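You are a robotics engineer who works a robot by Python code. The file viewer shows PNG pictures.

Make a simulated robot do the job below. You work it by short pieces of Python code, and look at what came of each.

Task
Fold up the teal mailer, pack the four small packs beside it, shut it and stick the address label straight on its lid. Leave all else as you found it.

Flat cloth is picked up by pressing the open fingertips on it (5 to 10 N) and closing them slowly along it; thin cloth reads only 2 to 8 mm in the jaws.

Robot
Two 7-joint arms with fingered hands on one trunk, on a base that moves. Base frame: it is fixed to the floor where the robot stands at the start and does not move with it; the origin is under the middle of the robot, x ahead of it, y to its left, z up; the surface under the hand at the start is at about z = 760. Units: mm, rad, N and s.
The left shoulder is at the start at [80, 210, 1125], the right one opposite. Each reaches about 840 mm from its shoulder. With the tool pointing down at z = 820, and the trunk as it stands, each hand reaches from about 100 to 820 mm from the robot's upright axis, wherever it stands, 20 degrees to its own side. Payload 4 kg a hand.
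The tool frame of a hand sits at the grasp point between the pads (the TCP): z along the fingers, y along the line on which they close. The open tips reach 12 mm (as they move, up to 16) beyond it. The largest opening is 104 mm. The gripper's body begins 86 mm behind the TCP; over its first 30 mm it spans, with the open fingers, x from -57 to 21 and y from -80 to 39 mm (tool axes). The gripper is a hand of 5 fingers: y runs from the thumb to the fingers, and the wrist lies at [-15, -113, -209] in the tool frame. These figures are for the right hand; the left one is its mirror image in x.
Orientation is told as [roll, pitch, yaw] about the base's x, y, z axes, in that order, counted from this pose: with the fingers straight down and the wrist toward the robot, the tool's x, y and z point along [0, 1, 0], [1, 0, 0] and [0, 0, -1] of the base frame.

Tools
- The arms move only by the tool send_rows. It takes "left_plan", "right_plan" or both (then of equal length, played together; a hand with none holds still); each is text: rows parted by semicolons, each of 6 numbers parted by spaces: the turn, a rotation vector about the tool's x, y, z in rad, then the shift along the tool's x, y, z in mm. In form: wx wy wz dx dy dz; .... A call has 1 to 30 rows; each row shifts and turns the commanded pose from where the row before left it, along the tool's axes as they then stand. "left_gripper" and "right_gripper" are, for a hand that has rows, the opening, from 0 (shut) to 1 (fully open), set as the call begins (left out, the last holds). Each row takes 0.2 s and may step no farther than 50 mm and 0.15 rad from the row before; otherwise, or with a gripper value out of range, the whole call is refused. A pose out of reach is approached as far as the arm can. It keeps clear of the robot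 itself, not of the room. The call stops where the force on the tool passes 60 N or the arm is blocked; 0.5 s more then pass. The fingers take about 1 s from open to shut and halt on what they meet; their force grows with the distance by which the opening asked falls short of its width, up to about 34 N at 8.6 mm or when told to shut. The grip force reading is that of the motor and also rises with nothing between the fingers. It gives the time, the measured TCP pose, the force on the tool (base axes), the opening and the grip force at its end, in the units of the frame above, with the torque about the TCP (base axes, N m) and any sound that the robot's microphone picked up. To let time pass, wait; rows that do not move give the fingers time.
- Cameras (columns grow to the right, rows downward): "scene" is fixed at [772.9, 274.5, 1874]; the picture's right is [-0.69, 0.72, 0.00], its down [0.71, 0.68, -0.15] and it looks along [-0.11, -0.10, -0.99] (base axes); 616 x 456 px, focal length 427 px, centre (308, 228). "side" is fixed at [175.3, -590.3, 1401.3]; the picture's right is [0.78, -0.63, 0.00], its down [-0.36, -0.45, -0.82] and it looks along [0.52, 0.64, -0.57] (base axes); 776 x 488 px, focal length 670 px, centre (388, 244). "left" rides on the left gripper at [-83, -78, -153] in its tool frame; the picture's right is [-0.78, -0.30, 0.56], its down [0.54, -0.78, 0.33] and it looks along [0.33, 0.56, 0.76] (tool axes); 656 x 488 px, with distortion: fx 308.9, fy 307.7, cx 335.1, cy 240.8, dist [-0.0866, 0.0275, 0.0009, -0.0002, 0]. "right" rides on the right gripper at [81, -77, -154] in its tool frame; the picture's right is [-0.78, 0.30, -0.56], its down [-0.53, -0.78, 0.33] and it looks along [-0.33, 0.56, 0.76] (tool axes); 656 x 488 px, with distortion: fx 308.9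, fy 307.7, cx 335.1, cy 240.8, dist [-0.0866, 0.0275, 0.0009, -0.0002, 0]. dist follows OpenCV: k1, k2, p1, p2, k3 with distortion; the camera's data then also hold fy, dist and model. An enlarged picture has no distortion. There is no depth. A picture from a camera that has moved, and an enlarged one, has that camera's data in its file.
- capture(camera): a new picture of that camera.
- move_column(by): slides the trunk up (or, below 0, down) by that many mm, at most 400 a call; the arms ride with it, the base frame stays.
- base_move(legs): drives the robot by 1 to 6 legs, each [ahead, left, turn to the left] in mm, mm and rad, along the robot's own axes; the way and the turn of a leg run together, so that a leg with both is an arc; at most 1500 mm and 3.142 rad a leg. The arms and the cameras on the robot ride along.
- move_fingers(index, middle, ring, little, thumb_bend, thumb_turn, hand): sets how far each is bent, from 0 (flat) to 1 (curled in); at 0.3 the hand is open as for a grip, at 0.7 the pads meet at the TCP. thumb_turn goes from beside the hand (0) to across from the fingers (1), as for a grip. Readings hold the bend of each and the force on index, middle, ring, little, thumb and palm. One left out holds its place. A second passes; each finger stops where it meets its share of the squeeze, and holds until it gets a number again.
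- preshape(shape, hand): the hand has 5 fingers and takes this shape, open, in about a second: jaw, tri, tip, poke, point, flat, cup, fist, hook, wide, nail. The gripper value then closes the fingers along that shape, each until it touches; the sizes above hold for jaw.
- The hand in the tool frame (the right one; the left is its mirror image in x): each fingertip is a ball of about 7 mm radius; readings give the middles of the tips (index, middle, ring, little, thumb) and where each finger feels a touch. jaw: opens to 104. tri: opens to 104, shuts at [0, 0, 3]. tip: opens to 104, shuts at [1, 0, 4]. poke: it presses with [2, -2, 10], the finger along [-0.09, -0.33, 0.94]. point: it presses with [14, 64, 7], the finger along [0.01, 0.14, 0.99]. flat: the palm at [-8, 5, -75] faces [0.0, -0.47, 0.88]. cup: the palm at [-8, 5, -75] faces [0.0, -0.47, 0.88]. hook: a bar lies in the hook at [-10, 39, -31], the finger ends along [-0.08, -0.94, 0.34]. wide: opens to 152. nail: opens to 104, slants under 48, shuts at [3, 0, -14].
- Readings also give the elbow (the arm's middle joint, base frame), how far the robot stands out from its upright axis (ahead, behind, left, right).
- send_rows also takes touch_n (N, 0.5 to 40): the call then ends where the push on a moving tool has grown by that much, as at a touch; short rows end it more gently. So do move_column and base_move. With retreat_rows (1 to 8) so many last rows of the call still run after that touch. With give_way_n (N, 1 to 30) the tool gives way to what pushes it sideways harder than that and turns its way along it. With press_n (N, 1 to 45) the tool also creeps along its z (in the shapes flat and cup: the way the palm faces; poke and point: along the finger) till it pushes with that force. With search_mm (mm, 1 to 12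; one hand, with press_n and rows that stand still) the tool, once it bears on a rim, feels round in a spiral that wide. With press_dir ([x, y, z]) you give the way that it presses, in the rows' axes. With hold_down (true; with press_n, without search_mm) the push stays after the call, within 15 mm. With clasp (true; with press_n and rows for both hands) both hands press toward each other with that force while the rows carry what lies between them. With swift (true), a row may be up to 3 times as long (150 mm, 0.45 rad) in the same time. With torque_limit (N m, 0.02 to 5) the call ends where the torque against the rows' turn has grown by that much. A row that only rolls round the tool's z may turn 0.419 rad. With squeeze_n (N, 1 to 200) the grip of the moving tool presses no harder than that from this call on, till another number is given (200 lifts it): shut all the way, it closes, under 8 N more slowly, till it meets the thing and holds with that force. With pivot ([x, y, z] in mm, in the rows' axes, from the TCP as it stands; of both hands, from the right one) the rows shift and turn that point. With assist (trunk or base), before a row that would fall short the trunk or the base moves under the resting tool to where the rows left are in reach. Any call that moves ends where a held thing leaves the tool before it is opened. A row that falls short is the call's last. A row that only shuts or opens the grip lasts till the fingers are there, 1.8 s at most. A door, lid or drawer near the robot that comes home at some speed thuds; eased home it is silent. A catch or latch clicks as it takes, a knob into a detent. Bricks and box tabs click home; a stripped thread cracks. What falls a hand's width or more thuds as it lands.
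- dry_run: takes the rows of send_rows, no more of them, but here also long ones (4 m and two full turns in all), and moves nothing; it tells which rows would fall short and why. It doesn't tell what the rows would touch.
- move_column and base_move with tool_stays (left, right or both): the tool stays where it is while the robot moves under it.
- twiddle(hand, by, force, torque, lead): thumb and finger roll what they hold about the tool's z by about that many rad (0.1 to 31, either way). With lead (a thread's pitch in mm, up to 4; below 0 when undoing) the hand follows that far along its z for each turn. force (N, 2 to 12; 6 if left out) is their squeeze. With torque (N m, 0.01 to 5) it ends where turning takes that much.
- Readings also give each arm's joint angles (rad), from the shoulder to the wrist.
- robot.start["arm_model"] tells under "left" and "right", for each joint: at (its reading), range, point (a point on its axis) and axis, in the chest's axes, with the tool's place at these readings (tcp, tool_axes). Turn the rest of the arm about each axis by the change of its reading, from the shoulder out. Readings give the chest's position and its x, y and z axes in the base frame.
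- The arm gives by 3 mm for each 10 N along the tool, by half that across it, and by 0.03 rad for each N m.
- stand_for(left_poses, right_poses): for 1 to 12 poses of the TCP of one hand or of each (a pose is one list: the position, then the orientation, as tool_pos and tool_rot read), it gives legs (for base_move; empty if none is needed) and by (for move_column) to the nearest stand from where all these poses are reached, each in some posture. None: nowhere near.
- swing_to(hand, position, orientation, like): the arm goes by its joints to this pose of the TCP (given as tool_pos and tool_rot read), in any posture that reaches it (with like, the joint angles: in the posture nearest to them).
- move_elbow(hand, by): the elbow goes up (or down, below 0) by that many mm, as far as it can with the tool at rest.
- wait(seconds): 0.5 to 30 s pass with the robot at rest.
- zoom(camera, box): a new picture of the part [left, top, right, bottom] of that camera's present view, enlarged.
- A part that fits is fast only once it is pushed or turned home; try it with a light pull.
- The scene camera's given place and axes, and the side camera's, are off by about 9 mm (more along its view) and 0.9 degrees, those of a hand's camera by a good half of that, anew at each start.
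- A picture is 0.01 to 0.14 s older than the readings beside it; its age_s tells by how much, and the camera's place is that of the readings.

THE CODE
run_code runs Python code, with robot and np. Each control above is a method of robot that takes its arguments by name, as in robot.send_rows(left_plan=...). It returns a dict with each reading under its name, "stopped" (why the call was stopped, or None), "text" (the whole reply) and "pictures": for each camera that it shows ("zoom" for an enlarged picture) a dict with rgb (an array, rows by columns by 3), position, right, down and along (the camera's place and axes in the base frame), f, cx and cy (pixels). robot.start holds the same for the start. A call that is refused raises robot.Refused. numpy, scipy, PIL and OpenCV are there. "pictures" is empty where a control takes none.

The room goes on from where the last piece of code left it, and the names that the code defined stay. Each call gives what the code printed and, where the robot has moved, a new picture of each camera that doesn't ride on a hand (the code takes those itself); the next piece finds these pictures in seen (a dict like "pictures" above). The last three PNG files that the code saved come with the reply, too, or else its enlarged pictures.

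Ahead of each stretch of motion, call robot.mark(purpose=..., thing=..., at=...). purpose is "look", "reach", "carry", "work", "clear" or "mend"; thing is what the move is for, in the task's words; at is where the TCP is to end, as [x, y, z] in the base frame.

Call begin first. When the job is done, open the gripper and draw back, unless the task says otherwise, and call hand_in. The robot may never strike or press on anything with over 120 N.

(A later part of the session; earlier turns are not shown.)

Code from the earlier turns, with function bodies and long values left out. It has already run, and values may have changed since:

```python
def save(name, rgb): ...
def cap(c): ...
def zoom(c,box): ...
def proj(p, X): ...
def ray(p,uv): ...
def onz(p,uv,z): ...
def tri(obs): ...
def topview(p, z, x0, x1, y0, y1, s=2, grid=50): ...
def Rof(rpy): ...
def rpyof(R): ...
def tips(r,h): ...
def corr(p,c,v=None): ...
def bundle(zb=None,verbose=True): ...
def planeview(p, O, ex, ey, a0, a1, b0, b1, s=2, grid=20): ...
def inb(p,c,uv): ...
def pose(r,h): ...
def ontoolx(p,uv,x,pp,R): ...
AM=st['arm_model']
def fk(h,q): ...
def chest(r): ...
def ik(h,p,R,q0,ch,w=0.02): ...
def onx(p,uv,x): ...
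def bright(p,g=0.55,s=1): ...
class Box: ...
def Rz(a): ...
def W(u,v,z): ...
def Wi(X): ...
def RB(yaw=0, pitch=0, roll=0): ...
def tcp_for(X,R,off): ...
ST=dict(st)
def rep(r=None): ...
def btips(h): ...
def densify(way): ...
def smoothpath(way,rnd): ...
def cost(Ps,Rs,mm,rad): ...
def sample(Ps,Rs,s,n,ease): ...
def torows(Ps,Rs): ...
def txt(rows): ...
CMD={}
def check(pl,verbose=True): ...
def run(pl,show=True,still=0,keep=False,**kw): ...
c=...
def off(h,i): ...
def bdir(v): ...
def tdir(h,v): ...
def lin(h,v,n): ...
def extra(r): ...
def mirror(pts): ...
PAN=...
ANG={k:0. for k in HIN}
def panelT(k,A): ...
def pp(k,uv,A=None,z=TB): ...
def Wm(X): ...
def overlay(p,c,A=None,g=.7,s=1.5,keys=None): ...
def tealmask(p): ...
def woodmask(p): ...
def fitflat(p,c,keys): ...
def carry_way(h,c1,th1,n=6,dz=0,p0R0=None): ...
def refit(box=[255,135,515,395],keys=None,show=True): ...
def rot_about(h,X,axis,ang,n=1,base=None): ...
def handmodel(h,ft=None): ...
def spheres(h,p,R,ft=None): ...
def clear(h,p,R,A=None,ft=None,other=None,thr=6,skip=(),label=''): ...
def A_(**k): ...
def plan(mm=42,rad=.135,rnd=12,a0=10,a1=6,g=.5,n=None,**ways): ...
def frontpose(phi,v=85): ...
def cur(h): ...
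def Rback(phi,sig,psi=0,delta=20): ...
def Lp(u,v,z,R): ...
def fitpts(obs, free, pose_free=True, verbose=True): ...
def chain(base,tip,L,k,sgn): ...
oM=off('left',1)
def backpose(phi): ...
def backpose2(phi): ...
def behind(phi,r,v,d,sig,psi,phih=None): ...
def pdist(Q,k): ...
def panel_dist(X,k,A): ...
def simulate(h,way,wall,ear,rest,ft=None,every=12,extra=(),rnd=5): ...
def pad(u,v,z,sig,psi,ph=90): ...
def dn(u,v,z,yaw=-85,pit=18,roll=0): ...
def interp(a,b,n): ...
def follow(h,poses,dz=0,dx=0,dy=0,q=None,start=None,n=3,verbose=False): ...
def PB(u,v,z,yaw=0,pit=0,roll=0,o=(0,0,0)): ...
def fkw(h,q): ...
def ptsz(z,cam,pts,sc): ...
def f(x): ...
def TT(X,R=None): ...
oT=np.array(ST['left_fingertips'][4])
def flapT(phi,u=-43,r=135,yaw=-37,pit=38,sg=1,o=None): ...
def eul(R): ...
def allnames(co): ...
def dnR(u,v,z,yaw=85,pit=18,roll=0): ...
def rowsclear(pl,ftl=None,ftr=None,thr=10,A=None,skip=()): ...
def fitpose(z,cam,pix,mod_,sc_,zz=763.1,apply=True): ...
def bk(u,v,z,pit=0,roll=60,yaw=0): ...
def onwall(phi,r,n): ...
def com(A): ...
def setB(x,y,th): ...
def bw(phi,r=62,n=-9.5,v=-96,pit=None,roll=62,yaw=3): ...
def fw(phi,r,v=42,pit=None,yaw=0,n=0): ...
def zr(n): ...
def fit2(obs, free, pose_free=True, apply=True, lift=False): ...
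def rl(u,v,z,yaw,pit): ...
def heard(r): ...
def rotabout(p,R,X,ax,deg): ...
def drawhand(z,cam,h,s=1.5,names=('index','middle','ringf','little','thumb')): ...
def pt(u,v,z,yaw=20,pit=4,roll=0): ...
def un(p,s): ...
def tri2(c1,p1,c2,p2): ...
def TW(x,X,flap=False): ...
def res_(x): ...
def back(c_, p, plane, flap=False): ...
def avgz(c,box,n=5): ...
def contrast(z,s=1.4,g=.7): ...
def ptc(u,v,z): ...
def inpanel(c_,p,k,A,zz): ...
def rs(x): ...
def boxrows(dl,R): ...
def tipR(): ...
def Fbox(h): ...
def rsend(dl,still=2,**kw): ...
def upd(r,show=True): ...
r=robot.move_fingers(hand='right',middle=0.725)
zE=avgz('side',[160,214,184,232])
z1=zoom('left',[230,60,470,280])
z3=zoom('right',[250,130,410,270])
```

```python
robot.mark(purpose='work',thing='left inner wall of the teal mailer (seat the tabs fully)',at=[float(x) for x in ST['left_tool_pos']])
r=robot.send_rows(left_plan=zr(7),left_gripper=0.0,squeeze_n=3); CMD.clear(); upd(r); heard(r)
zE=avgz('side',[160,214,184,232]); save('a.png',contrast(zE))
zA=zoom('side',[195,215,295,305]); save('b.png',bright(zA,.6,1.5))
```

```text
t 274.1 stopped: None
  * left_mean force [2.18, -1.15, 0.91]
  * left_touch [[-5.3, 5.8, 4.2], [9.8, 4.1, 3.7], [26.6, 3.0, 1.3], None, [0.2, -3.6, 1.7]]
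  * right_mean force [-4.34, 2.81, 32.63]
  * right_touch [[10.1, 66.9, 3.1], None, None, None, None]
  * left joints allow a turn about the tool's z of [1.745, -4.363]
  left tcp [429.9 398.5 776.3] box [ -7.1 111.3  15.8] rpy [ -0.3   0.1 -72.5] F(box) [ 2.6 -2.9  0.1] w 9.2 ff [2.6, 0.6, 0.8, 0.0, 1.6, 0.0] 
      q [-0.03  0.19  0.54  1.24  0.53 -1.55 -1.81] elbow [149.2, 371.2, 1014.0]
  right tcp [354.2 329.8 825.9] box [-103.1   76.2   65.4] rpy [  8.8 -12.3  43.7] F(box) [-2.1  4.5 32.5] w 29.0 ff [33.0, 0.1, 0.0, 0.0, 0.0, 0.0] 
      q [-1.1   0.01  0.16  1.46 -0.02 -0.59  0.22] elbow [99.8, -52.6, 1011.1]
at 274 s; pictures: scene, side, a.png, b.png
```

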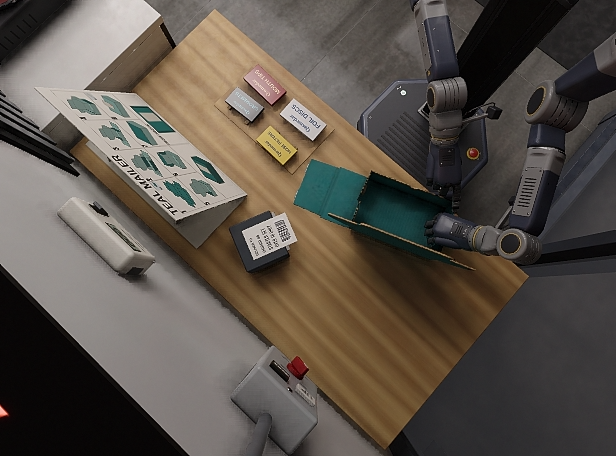

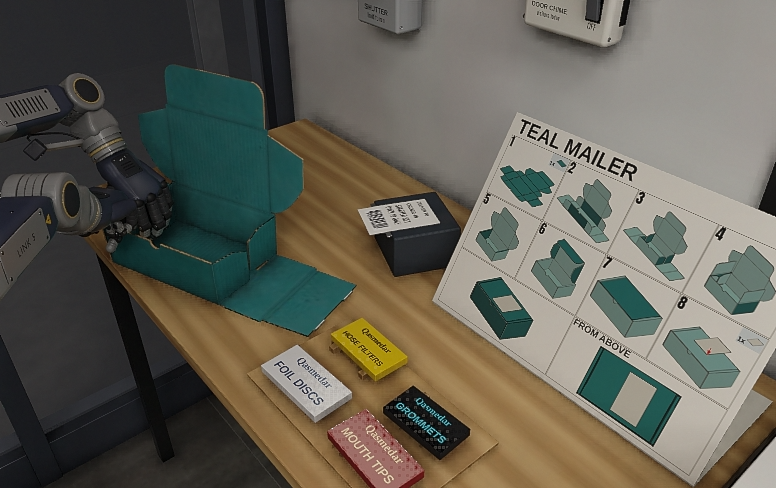

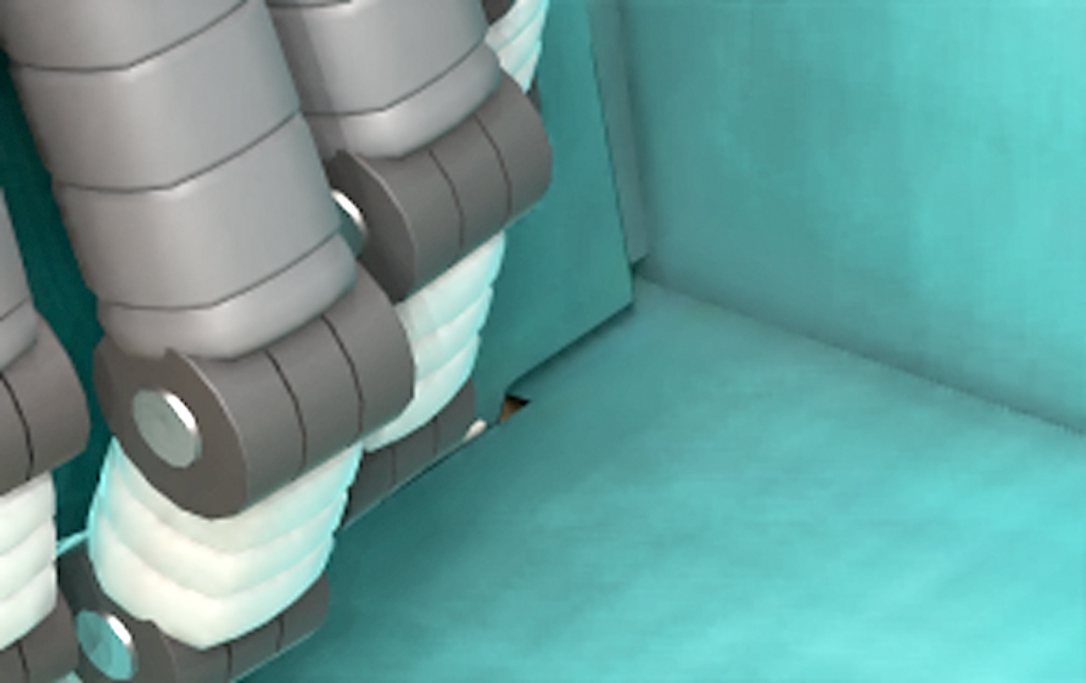

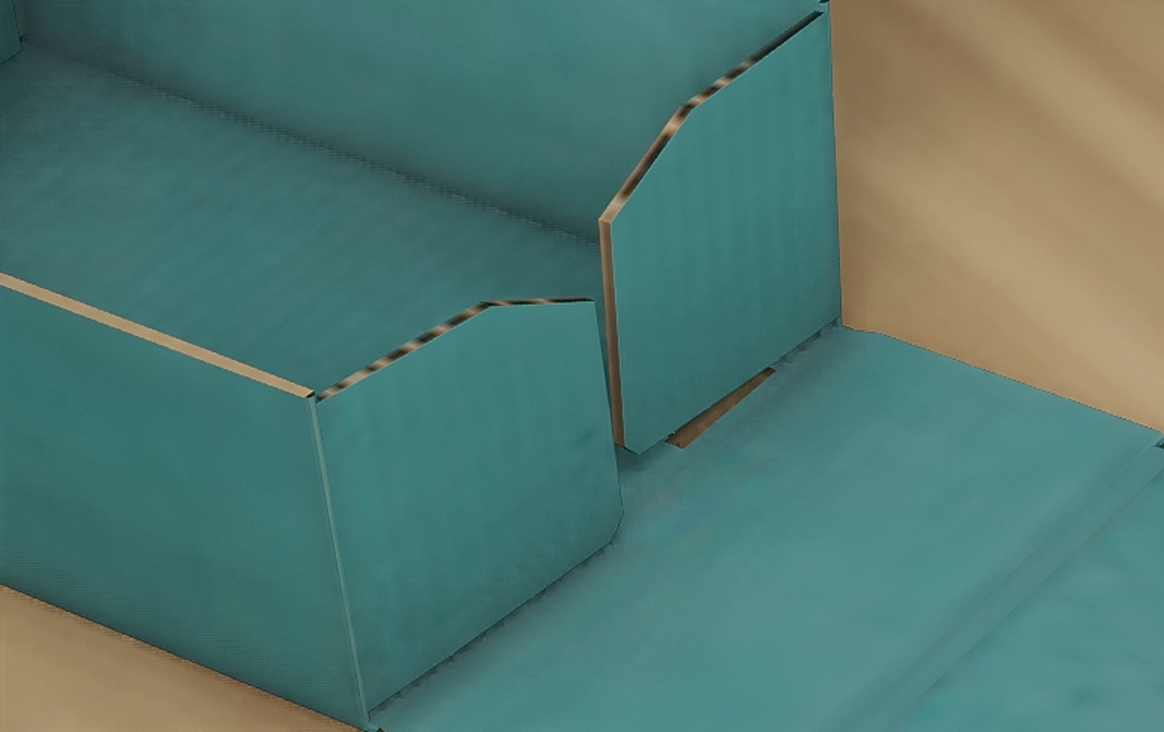

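```python
ANG.update(front=90.0,sL=80,iL=100,efL=90,ebL=90,oL=90)
print(oT,oM)
Bold=(478.4,298.0,22.1)
# where the box lands if the left hand turns by -25 deg about its TCP and shifts
pL,RL=pose(ST,'left'); print(pL,eul(RL))
def jawtips(g,h):
    a=np.array([[6,7,4],[-11,7,4],[-27,8,0],[-42,10,-12],[0,-8,3]],float); b=np.array([[6,59,3],[-11,59,4],[-28,60,0],[-43,57,-19],[0,-60,2]],float)
    t=a+(b-a)*g
    if h=='left': t[:,0]*=-1
    return t
setB(432,319,-3)
for v,g,pit in ((88,.5,0),(83,.6,0),(78,.7,0),(88,.5,-8),(80,.65,8)):
    p,R=PB(-7,v,12.5,-90,pit); ft=jawtips(g,'left'); print(v,g,pit,Wi(ft@R.T+p)[[1,4]].round().tolist(),end=' '); clear('left',p,R,ft=ft,other=PB(-200,-300,200,37,38),thr=8,skip=('base',))
setB(*Bold)
```

```text
[ -1.7 -26.5 -14.8] [11.9 17.7  3.7]
[429.9 398.5 776.3] [-95.  -0.  -0.]
88 0.5 0 [[4.0, 55.0, 8.0], [-7.0, 122.0, 10.0]]  hands 369 (palm-index_tip) {'thumb/efL': 4, 'thumb_tip/efL': 2, 'thenar/oL': 0, 'thumb/oL': -1, 'thumb_tip/oL': 0, 'thenar/sL': 0, 'thumb/sL': -1, 'thenar/iL': 4, 'thumb/iL': 5, 'thumb_tip/iL': 6, 'index/table': 8, 'index_tip/table': 2, 'middle/table': 7, 'middle_tip/table': 1, 'ringf_tip/table': 5, 'thumb_tip/table': 2}
83 0.6 0 [[4.0, 45.0, 8.0], [-7.0, 122.0, 10.0]]  hands 364 (index-index_tip) {'thumb/efL': 1, 'thumb_tip/efL': 3, 'thenar/oL': -3, 'thumb/oL': -4, 'thumb_tip/oL': 0, 'thenar/sL': -3, 'thumb/sL': -4, 'thenar/iL': 0, 'thumb/iL': 1, 'thumb_tip/iL': 6, 'index_tip/table': 2, 'middle/table': 7, 'middle_tip/table': 1, 'ringf_tip/table': 5, 'thumb_tip/table': 2}
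78 0.7 0 [[4.0, 35.0, 8.0], [-7.0, 122.0, 10.0]]  hands 359 (index-index_tip) {'thumb/efL': -2, 'thumb_tip/efL': 3, 'thumb/ebL': 6, 'thenar/oL': -5, 'thumb/oL': -9, 'thumb_tip/oL': 0, 'thenar/sL': -5, 'thumb/sL': -8, 'thenar/iL': -3, 'thumb/iL': -3, 'thumb_tip/iL': 7, 'index_tip/table': 2, 'middle/table': 7, 'middle_tip/table': 1, 'ringf_tip/table': 5, 'thumb_tip/table': 2}
88 0.5 -8 [[4.0, 56.0, 4.0], [-7.0, 122.0, 15.0]]  hands 359 (palm-index_tip) {'thumb/efL': -1, 'thumb_tip/efL': 2, 'thumb/ebL': 7, 'thenar/oL': -1, 'thumb/oL': -9, 'thumb_tip/oL': 0, 'thenar/sL': -1, 'thumb/sL': -9, 'thenar/iL': 0, 'thumb/iL': -3, 'thumb_tip/iL': 6, 'index/table': 3, 'index_tip/table': -3, 'middle/table': 2, 'middle_tip/table': -3, 'ringf/table': 5, 'ringf_tip/table': 0, 'thumb_tip/table': 6}
80 0.65 8 [[4.0, 39.0, 14.0], [-7.0, 121.0, 4.0]]  hands 363 (index-index_tip) {'thumb/efL': 4, 'thumb_tip/efL': 2, 'thenar/oL': -2, 'thumb/oL': 0, 'thumb_tip/oL': -1, 'thenar/sL': -2, 'thumb/sL': 0, 'thenar/iL': 4, 'thumb/iL': 7, 'thumb_tip/iL': 5, 'index_tip/table': 8, 'middle_tip/table': 7, 'thumb/table': 4, 'thumb_tip/table': -4}
at 274 s; pictures: none, as the robot has not moved
```

```python
oTr=np.array([1.7,-26.5,-14.8])
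setB(471.45,299.3,18.1)
CMD.clear(); CMD['right']=ptc(-56,94.6,46.4)
w1=[ptc(-49,103.6,92),ptc(-56,98,116)]
Bnew=(432,319,-3); setB(*Bnew)
def edge_x(y): return 361+.028*(640-y)
Rsc=RB(37,38)
Xs=W(-66.3,-247.5,0); print('flap edge',Xs.round(1),'table edge',edge_x(Xs[1]))
def thumbat(x,y,z,R=Rsc): return (np.array([x,y,z])-R@oTr,R)
pre=thumbat(Xs[0]-22,Xs[1]-4,775)
wayR=w1+[(np.array([325,215,868.]),RB(41,20,4)),(np.array([322,110,835.]),RB(38,33)),pre]
plR=plan(right=wayR,a0=14); NR=len(plR['right'][0])-1
print(NR,[round(p[2]) for p in plR['right'][0]])
pL,RL=pose(ST,'left')
wayL=[(pL+[0,18,0],Rz(np.radians(-5))@RL),(pL+[1,31.5,0],Rz(np.radians(-24.7))@RL)]
k0=6
plL=plan(left=wayL,n=NR-k0,rad=.06,mm=10); print(len(plL['left'][0])-1)
pl={'right':plR['right'],'left':([plL['left'][0][0]]*k0+list(plL['left'][0]),[plL['left'][1][0]]*k0+list(plL['left'][1]))}
check(pl)
for i in range(NR+1):
    # box follows the left hand
    dR=pl['left'][1][i]@RL.T; c=pl['left'][0][i]+dR@(np.array([Bold[0],Bold[1],760.45])-pL); th=Bold[2]+np.degrees(np.arctan2(dR[1,0],dR[0,0]))
    setB(c[0],c[1],th)
    ymin=Wm(pp('iR',PAN['iR']))[:,1].min()
    if i>=3: clear('right',pl['right'][0][i],pl['right'][1][i],other=(pl['left'][0][i],pl['left'][1][i]),thr=10,label='%d th %.0f ymin %.0f'%(i,th,ymin))
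print(c,th)
```

```text
flap edge [352.8  75.3 760.4] table edge 376.8113462066798
12 [798, 816, 852, 868, 868, 867, 858, 846, 830, 808, 794, 785, 780]
9
right 12 rows; max err 0.0 0.0 elbow ymax -35.0 wrist ymax 205.0 elbow zmin 1011.0 q end [-0.54 -0.53  0.17  1.35 -0.44  0.53  0.42]
left 15 rows; max err 0.0 0.0 elbow ymax 396.0 wrist ymax 540.0 elbow zmin 1014.0 q end [ 0.23  0.38  0.31  0.99  0.4  -1.76 -2.2 ]
Traceback (most recent call last):
  File "code190", line 19, in <module>
    check(pl)
    ~~~~~^^^^
  File "code16", line 63, in check
    r=robot.dry_run(**{h+'_plan':txt(torows(*pl[h])[:30]) for h in pl}); print(r['text'])
Refused: give rows for one hand, or as many for the one as for the other
at 274 s; pictures: none, as the robot has not moved
```

```python
setB(*Bnew)
plR=plan(right=wayR,a0=8,g=.3,n=15); NR=len(plR['right'][0])-1
print(NR,[round(p[2]) for p in plR['right'][0]])
k0=5
plL=plan(left=wayL,n=NR-k0,rad=.06,mm=10); print(len(plL['left'][0])-1)
pl={'right':plR['right'],'left':([plL['left'][0][0]]*k0+list(plL['left'][0]),[plL['left'][1][0]]*k0+list(plL['left'][1]))}
check(pl)
for i in range(NR+1):
    dR=pl['left'][1][i]@RL.T; c=pl['left'][0][i]+dR@(np.array([Bold[0],Bold[1],760.45])-pL); th=Bold[2]+np.degrees(np.arctan2(dR[1,0],dR[0,0]))
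    setB(c[0],c[1],th)
    ymin=Wm(pp('iR',PAN['iR']))[:,1].min()
    if i>=3: clear('right',pl['right'][0][i],pl['right'][1][i],other=(pl['left'][0][i],pl['left'][1][i]),thr=10,label='%d th %.0f ymin %.0f'%(i,th,ymin))
print(c,th); print(np.array(AM['left']['range']).round(2).tolist())
```

```text
15 [798, 807, 821, 843, 867, 868, 868, 862, 850, 840, 827, 812, 800, 791, 785, 780]
10
right 15 rows; max err 0.0 0.0 elbow ymax -35.0 wrist ymax 206.0 elbow zmin 1011.0 q end [-0.53 -0.53  0.17  1.35 -0.45  0.53  0.42]
left 15 rows; max err 0.0 0.0 elbow ymax 397.0 wrist ymax 540.0 elbow zmin 1015.0 q end [ 0.23  0.38  0.31  0.99  0.4  -1.76 -2.2 ]
every row is in reach
left fingertips at the last pose, as now bent (base frame): [[425.0, 420.0, 771.0], [441.0, 419.0, 772.0], [459.0, 418.0, 774.0], [474.0, 417.0, 786.0], [435.0, 441.0, 773.0]]
right fingertips at the last pose, as now bent (base frame): [[393.0, 124.0, 821.0], [361.0, 75.0, 778.0], [333.0, 39.0, 822.0], [338.0, 27.0, 825.0], [355.0, 104.0, 819.0]]
3 th 22 ymin 25 hands 12 (index-palm) {'index_tip/efL': 9, 'index_tip/oL': 7, 'index_tip/sL': 5, 'index_tip/iL': 5}
4 th 22 ymin 25 hands 25 (index_tip-palm) {}
5 th 22 ymin 25 hands 58 (index_tip-palm) {}
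6 th 20 ymin 30 hands 102 (index_tip-palm) {}
7 th 17 ymin 34 hands 146 (index_tip-index) {}
8 th 14 ymin 36 hands 184 (index_tip-index) {}
9 th 12 ymin 37 hands 216 (index_tip-index) {}
10 th 9 ymin 38 hands 236 (index_tip-index) {}
11 th 6 ymin 39 hands 241 (index_tip-middle) {}
12 th 3 ymin 42 hands 244 (index_tip-middle) {}
13 th 0 ymin 45 hands 247 (index_tip-middle) {}
14 th -1 ymin 46 hands 250 (index_tip-middle) {}
15 th -3 ymin 45 hands 252 (index_tip-middle) {'middle_tip/iR': 8}
[432.97 318.43 760.45] -2.6000000000000014
[[-1.87, 1.87], [-1.15, 2.16], [-2.57, 2.57], [0.03, 2.57], [-2.86, 2.86], [-2.01, 2.01], [-3.0, 3.0]]
at 274 s; pictures: scene, side
```

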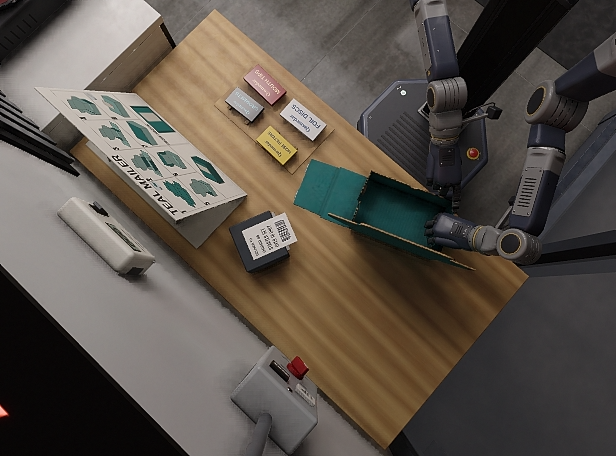

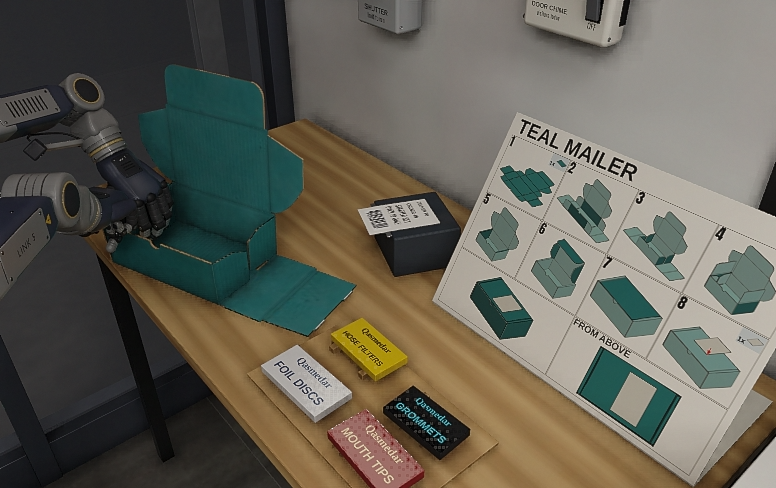

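```python
setB(*Bnew)
pre=thumbat(Xs[0]-20,Xs[1]-4,788); wayR[-1]=pre
plR=plan(right=wayR,a0=8,g=.3,n=15); pl['right']=plR['right']; print(len(pl['right'][0]),len(pl['left'][0]))
robot.mark(purpose='carry',thing='teal mailer (turn it so its right flap overhangs the table edge)',at=[float(x) for x in pl['left'][0][-1]])
r=run(pl,left_gripper=0.0,squeeze_n=12); heard(r)
zA=zoom('side',[60,170,300,340]); save('a.png',bright(zA,.6,1.5))
```

```text
16 16
t 277.4 stopped: None
  * left_touch [[-7.2, 7.3, 4.5], [9.2, 2.7, 2.8], None, None, [0.4, -4.4, 1.5]]
  * left joints allow a turn about the tool's z of [1.222, -4.887]
  * right joints allow a turn about the tool's z of [0.873, -3.142]
  left tcp [433.2 430.3 774.9] box [ -4.6 111.2  14.4] rpy [ -0.6  -0.1 -96.8] F(box) [-0.4 -0.3  0.9] w 8.0 ff [8.6, 1.6, 0.0, 0.1, 9.9, 0.0] 
      q [ 0.15  0.39  0.45  1.    0.34 -1.77 -2.22] elbow [205.0, 387.6, 1028.0]
  right tcp [360.   84.3 793. ] box [ -59.6 -238.1   32.5] rpy [  0.7 -38.2  34. ] F(box) [ 0.5 -0.1 -0.3] w 23.1 ff [0.0, 0.0, 0.2, 0.0, 0.1, 0.0] 
      q [-0.43 -0.54  0.16  1.4  -0.64  0.56  0.58] elbow [-46.4, -107.6, 1067.2]
at 277 s; pictures: scene, side, a.png
```

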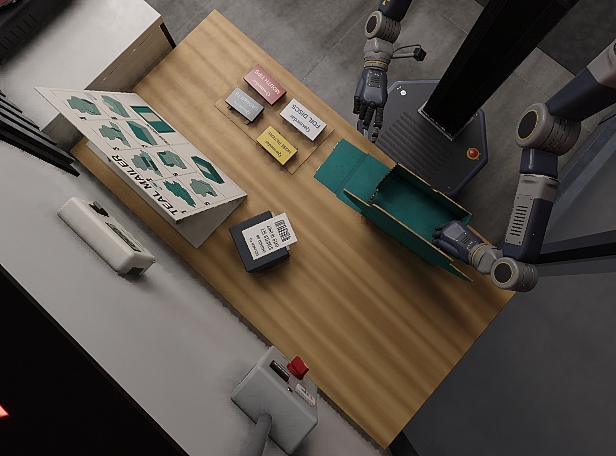

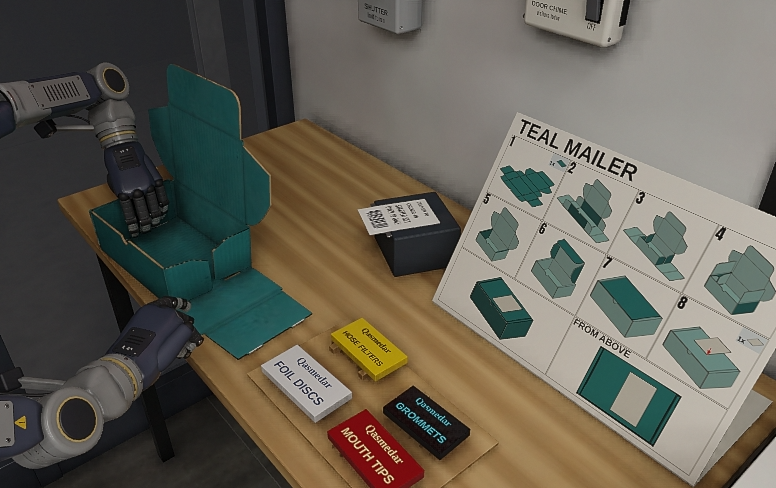

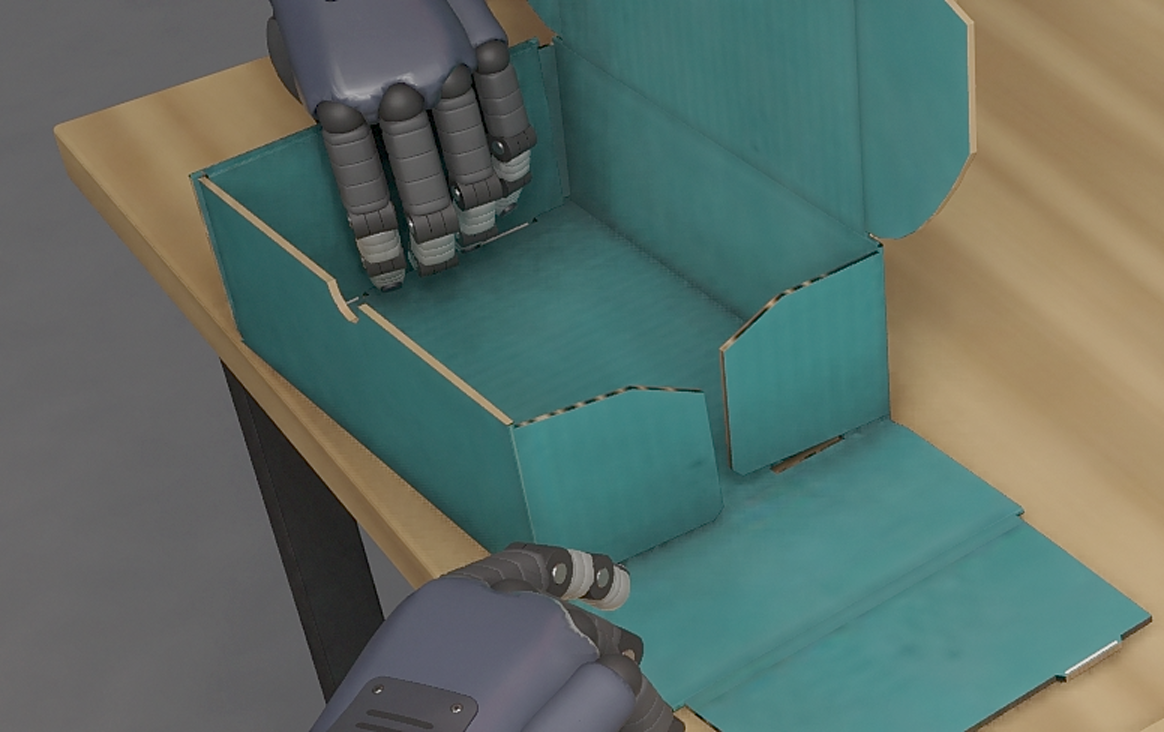

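```python
cA=corr(zA,'side')
obs=[(cA,(1021,511),1.5,'oR',(73,-188),2.7),(cA,(1151,618),1.5,'iR',(65.8,-268),2.7),(cA,(776,472),1.5,'base',(23.8,-108),2.7),(cA,(891,419),1.5,'oR',(73,-112.5),2.7),
(cA,(240,340),1.5,'base',(-72.5,111.5),1.2),(cA,(511,426),1.5,'front',(-146.3,-110),0),(cA,(357,307),1.5,'front',(-146.3,-11),0),(cA,(199,179),1.5,'front',(-146.3,110),0),
(cA,(704,393),1.5,'efR',(-129.6,-176.2),0),(cA,(632,389),1.5,'efR',(-142.5,-151.2),0),
(cA,(725,350),1.5,'ebR',(129.6,-176.2),0),(cA,(785,296),1.5,'ebR',(142.5,-151.2),0),(cA,(742,475),1.5,'ebR',(74.5,-172.5),0),(cA,(882,251),1.5,'ebR',(145.5,-110),0)]
setB(445,320,4); fit2(obs,['front','back','efR','ebR'])
Xs=W(-66.3,-247.5,0); print('flap edge',Xs.round(1),'table edge',edge_x(Xs[1]))
zE=avgz('side',[156,213,180,231]); save('a.png',contrast(zE))
pr_=cap('right'); save('b.png',overlay(pr_,'right',s=1.6))
```

```text
pose [452.3 319.7   7.3] {'front': np.float64(91.7), 'back': np.float64(84.5), 'efR': np.float64(84.4), 'ebR': np.float64(90.7)} res [1.3 0.2 0.2 1.  1.5 1.  1.  0.  0.7 0.5 0.4 0.7 0.8 0.3]
flap edge [418.2  65.8 760.4] table edge 377.0784590913772
at 277 s; pictures: a.png, b.png
```

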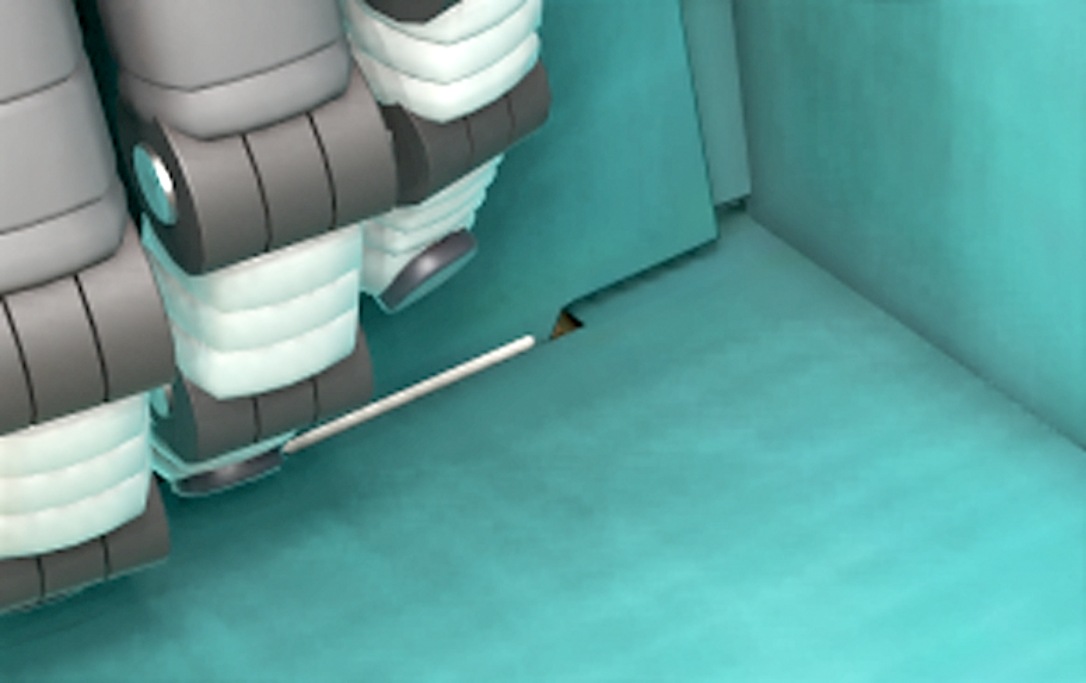

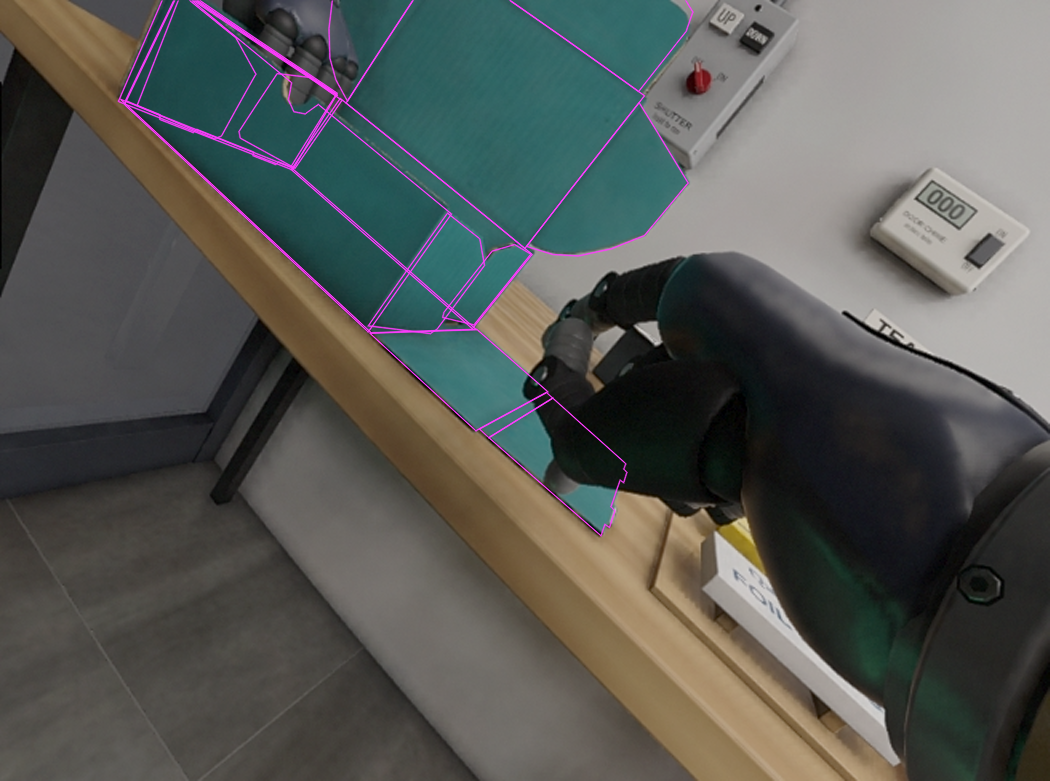

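```python
pL,RL=pose(ST,'left')
pl=plan(left=[(pL+[-2,0,0.5],Rz(np.radians(-4))@RL)],n=5)
robot.mark(purpose='carry',thing='teal mailer (turn it so its right flap overhangs the table edge)',at=[float(x) for x in pl['left'][0][-1]])
r=run(pl,left_gripper=0.0,squeeze_n=200,still=4); heard(r)
zA=zoom('side',[50,180,290,350]); save('a.png',bright(zA,.6,1.5))
pr_=cap('right'); save('b.png',bright(pr_,.7,1.6))
```

```text
t 279.5 stopped: None
  * left_mean force [0.02, -0.48, 0.51]
  * left_touch [[-6.5, 6.4, 3.9], [9.5, 4.7, 3.6], [25.8, 0.1, -1.2], None, [-0.6, -3.9, 2.3]]
  * right_mean force [-0.07, -0.16, 0.27]
  * left joints allow a turn about the tool's z of [1.047, -4.887]
  left tcp [431.8 430.1 775. ] box [ -6.2 112.1  14.5] rpy [  -0.5    0.1 -101.2] F(box) [ 0.1 -0.2  0. ] w 5.6 ff [20.6, 7.2, 2.1, 0.0, 29.7, 0.0] 
      q [ 0.16  0.4   0.42  0.98  0.32 -1.78 -2.28] elbow [211.6, 389.9, 1028.5]
  right tcp [360.   84.9 793.1] box [-121.5 -221.1   32.6] rpy [  0.6 -38.1  33.9] F(box) [ 0.3  0.7 -1. ] w 23.1 ff [0.0, 0.0, 0.0, 0.0, 0.0, 0.0] 
      q [-0.42 -0.54  0.16  1.4  -0.64  0.55  0.58] elbow [-46.4, -107.6, 1067.2]
at 280 s; pictures: scene, side, a.png, b.png
```

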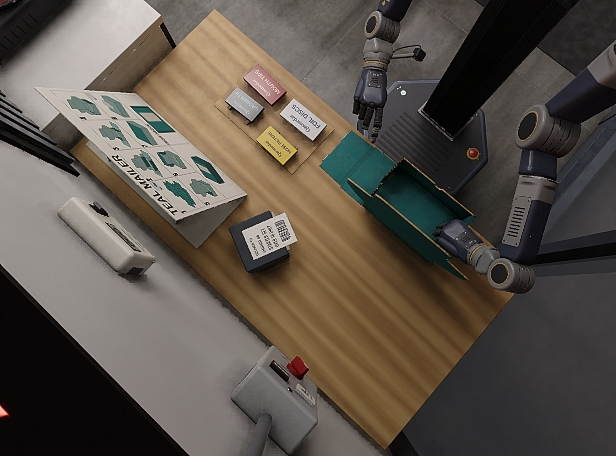

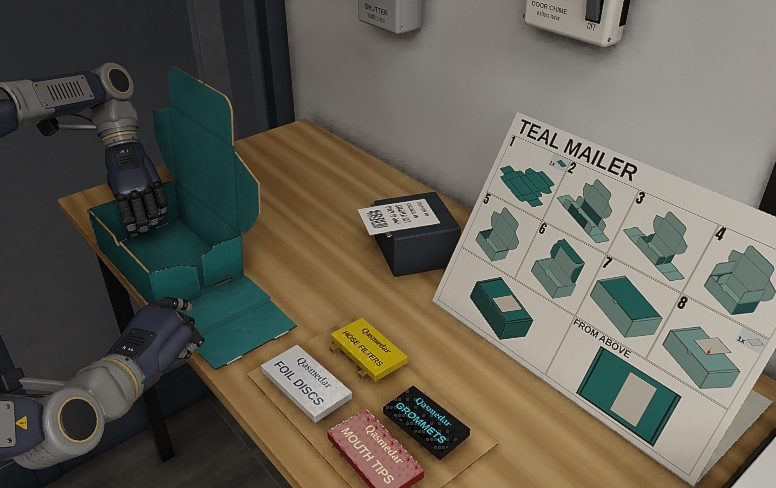

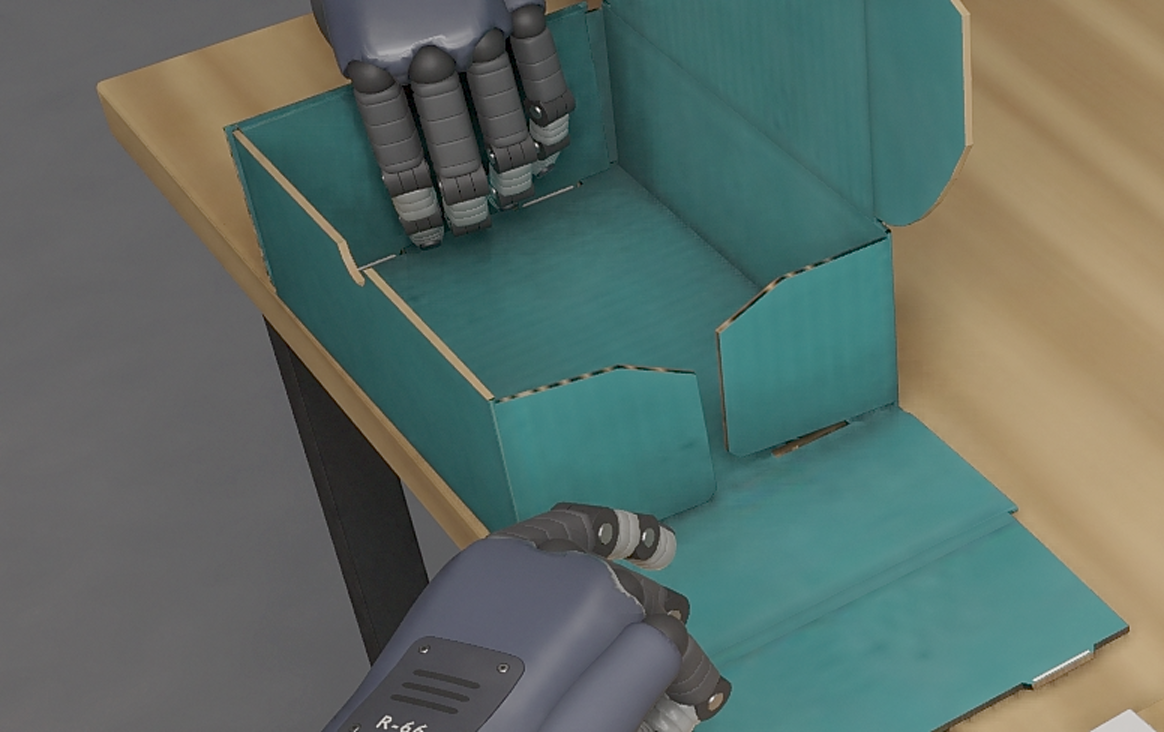

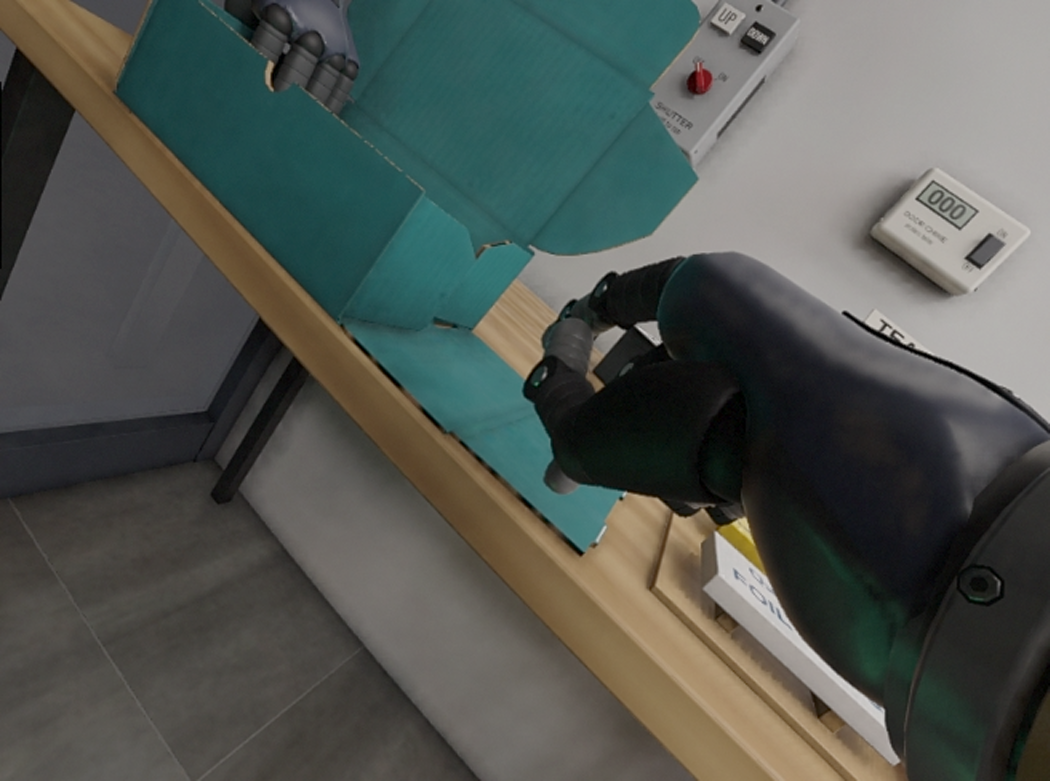

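```python
cA=corr(zA,'side')
obs=[(cA,(1016,509),1.5,'oR',(73,-188),2.7),(cA,(1128,626),1.5,'iR',(65.8,-268),2.7),(cA,(777,456),1.5,'base',(23.8,-108),2.7),(cA,(900,407),1.5,'oR',(73,-112.5),2.7),
(cA,(274,290),1.5,'base',(-72.5,111.5),1.2),(cA,(491,402),1.5,'front',(-146.3,-110),0),(cA,(363,270),1.5,'front',(-146.3,-11),0),(cA,(233,133),1.5,'front',(-146.3,110),0),
(cA,(695,374),1.5,'efR',(-129.6,-176.2),0),(cA,(620,369),1.5,'efR',(-142.5,-151.2),0),
(cA,(720,334),1.5,'ebR',(129.6,-176.2),0),(cA,(783,279),1.5,'ebR',(142.5,-151.2),0),(cA,(738,457),1.5,'ebR',(74.5,-172.5),0),(cA,(889,235),1.5,'ebR',(145.5,-110),0)]
fit2(obs,['front','back','efR','ebR'])
Xs=W(-66.3,-247.5,0); print('flap edge',Xs.round(1),'table edge',edge_x(Xs[1])); print(eul(pose(ST,'left')[1]))
```

```text
pose [442.  318.1   2.6] {'front': np.float64(91.6), 'back': np.float64(84.9), 'efR': np.float64(84.4), 'ebR': np.float64(91.1)} res [1.6 0.8 0.3 0.7 2.5 1.2 0.8 0.5 0.6 0.7 1.1 0.3 1.1 0.9]
flap edge [387.   67.9 760.4] table edge 377.01905549899703
[-104.   -0.   -1.]
at 280 s; pictures: none, as the robot has not moved
```

```python
pL,RL=pose(ST,'left')
pl=plan(left=[(pL+[-14,0,0.3],Rz(np.radians(-4))@RL)],n=5)
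robot.mark(purpose='carry',thing='teal mailer (turn it so its right flap overhangs the table edge)',at=[float(x) for x in pl['left'][0][-1]])
r=run(pl); heard(r)
robot.mark(purpose='reach',thing='right side flap of the teal mailer',at=[float(x) for x in ST['right_tool_pos']])
r=robot.preshape(shape='nail',hand='right'); upd(r,False); print(ST['right_fingertips'],ST['right_finger forces'])
zA=zoom('side',[45,190,285,360]); save('a.png',bright(zA,.6,1.5))
pr_=cap('right'); save('b.png',bright(pr_,.7,1.6))
```

```text
t 280.9 stopped: None
  * left_touch [[-7.3, 7.4, 3.7], [9.5, 3.1, 2.8], [26.7, -0.3, -0.6], None, [0.1, -4.1, 2.1]]
  * left joints allow a turn about the tool's z of [1.047, -4.887]
  left tcp [416.9 429.8 775.6] box [-20.1 112.7  15.1] rpy [  -0.4    0.2 -105.1] F(box) [ 0.5 -0.3  2.3] w 5.1 ff [21.3, 6.5, 2.9, 0.0, 30.7, 0.0] 
      q [ 0.16  0.38  0.41  1.02  0.31 -1.82 -2.33] elbow [203.2, 387.1, 1029.6]
  right tcp [360.   84.9 793.1] box [ -92.5 -229.3   32.6] rpy [  0.6 -38.1  33.9] F(box) [-0.4 -0.2  0.2] w 23.1 ff [0.1, 0.0, 0.0, 0.0, 0.0, 0.1] 
      q [-0.42 -0.54  0.16  1.4  -0.64  0.55  0.58] elbow [-46.4, -107.6, 1067.2]
[[-0.4, 56.5, 2.6], [-9.1, -5.0, -45.3], [-25.2, -9.5, -56.6], [-36.6, -8.8, -63.3], [4.7, -39.4, 6.1]] [0.0, 0.0, 0.1, 0.1, 12.1, 0.0]
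at 282 s; pictures: scene, side, a.png, b.png
```

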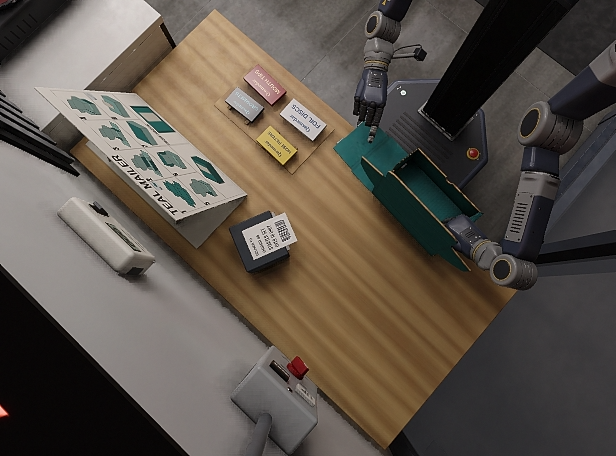

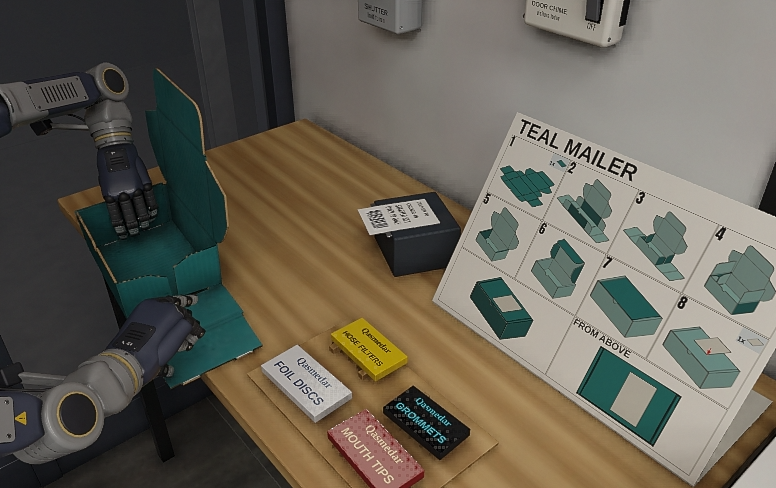

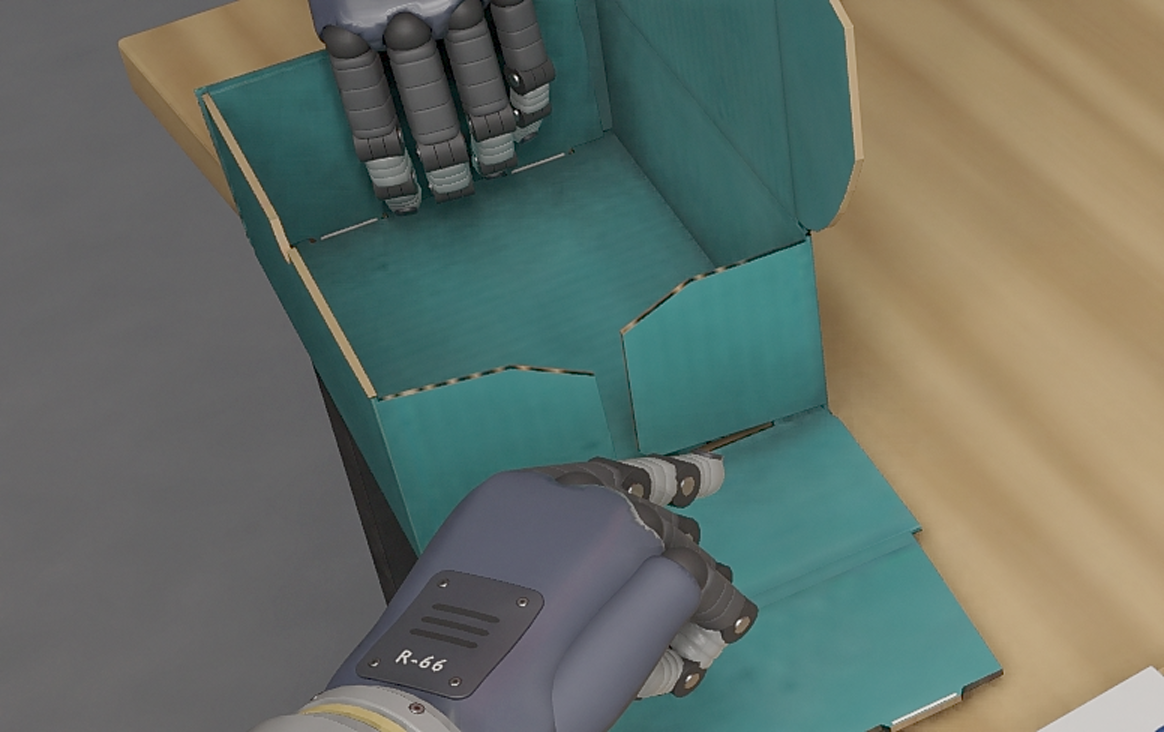

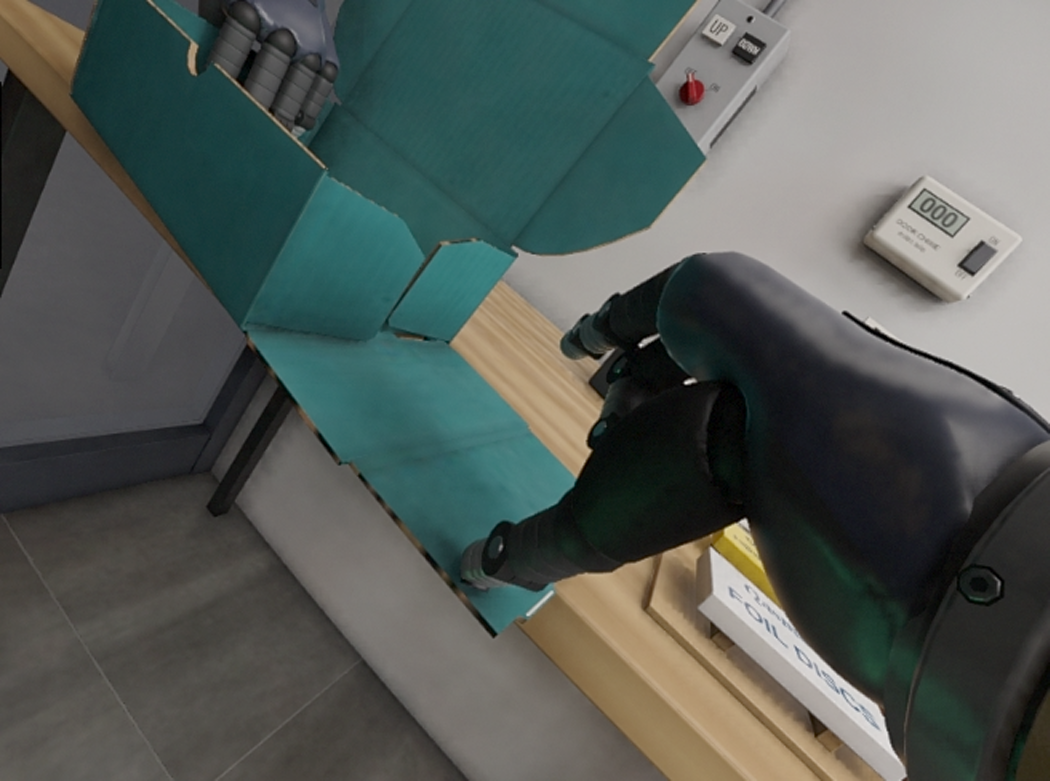

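```python
zA=zoom('side',[45,190,285,360]); cA=corr(zA,'side'); save('a.png',bright(zA,.6,1.5))
pr_=cap('right'); save('b.png',bright(pr_,.7,1.6))
r=robot.dry_run(right_plan=zr(1)); print(r['text'])
```

```text
every row is in reach
right fingertips at the last pose, as now bent (base frame): [[398.0, 113.0, 825.0], [339.0, 60.0, 825.0], [340.0, 41.0, 832.0], [343.0, 29.0, 836.0], [331.0, 70.0, 760.0]]
at 282 s; pictures: scene, side, a.png, b.png
```

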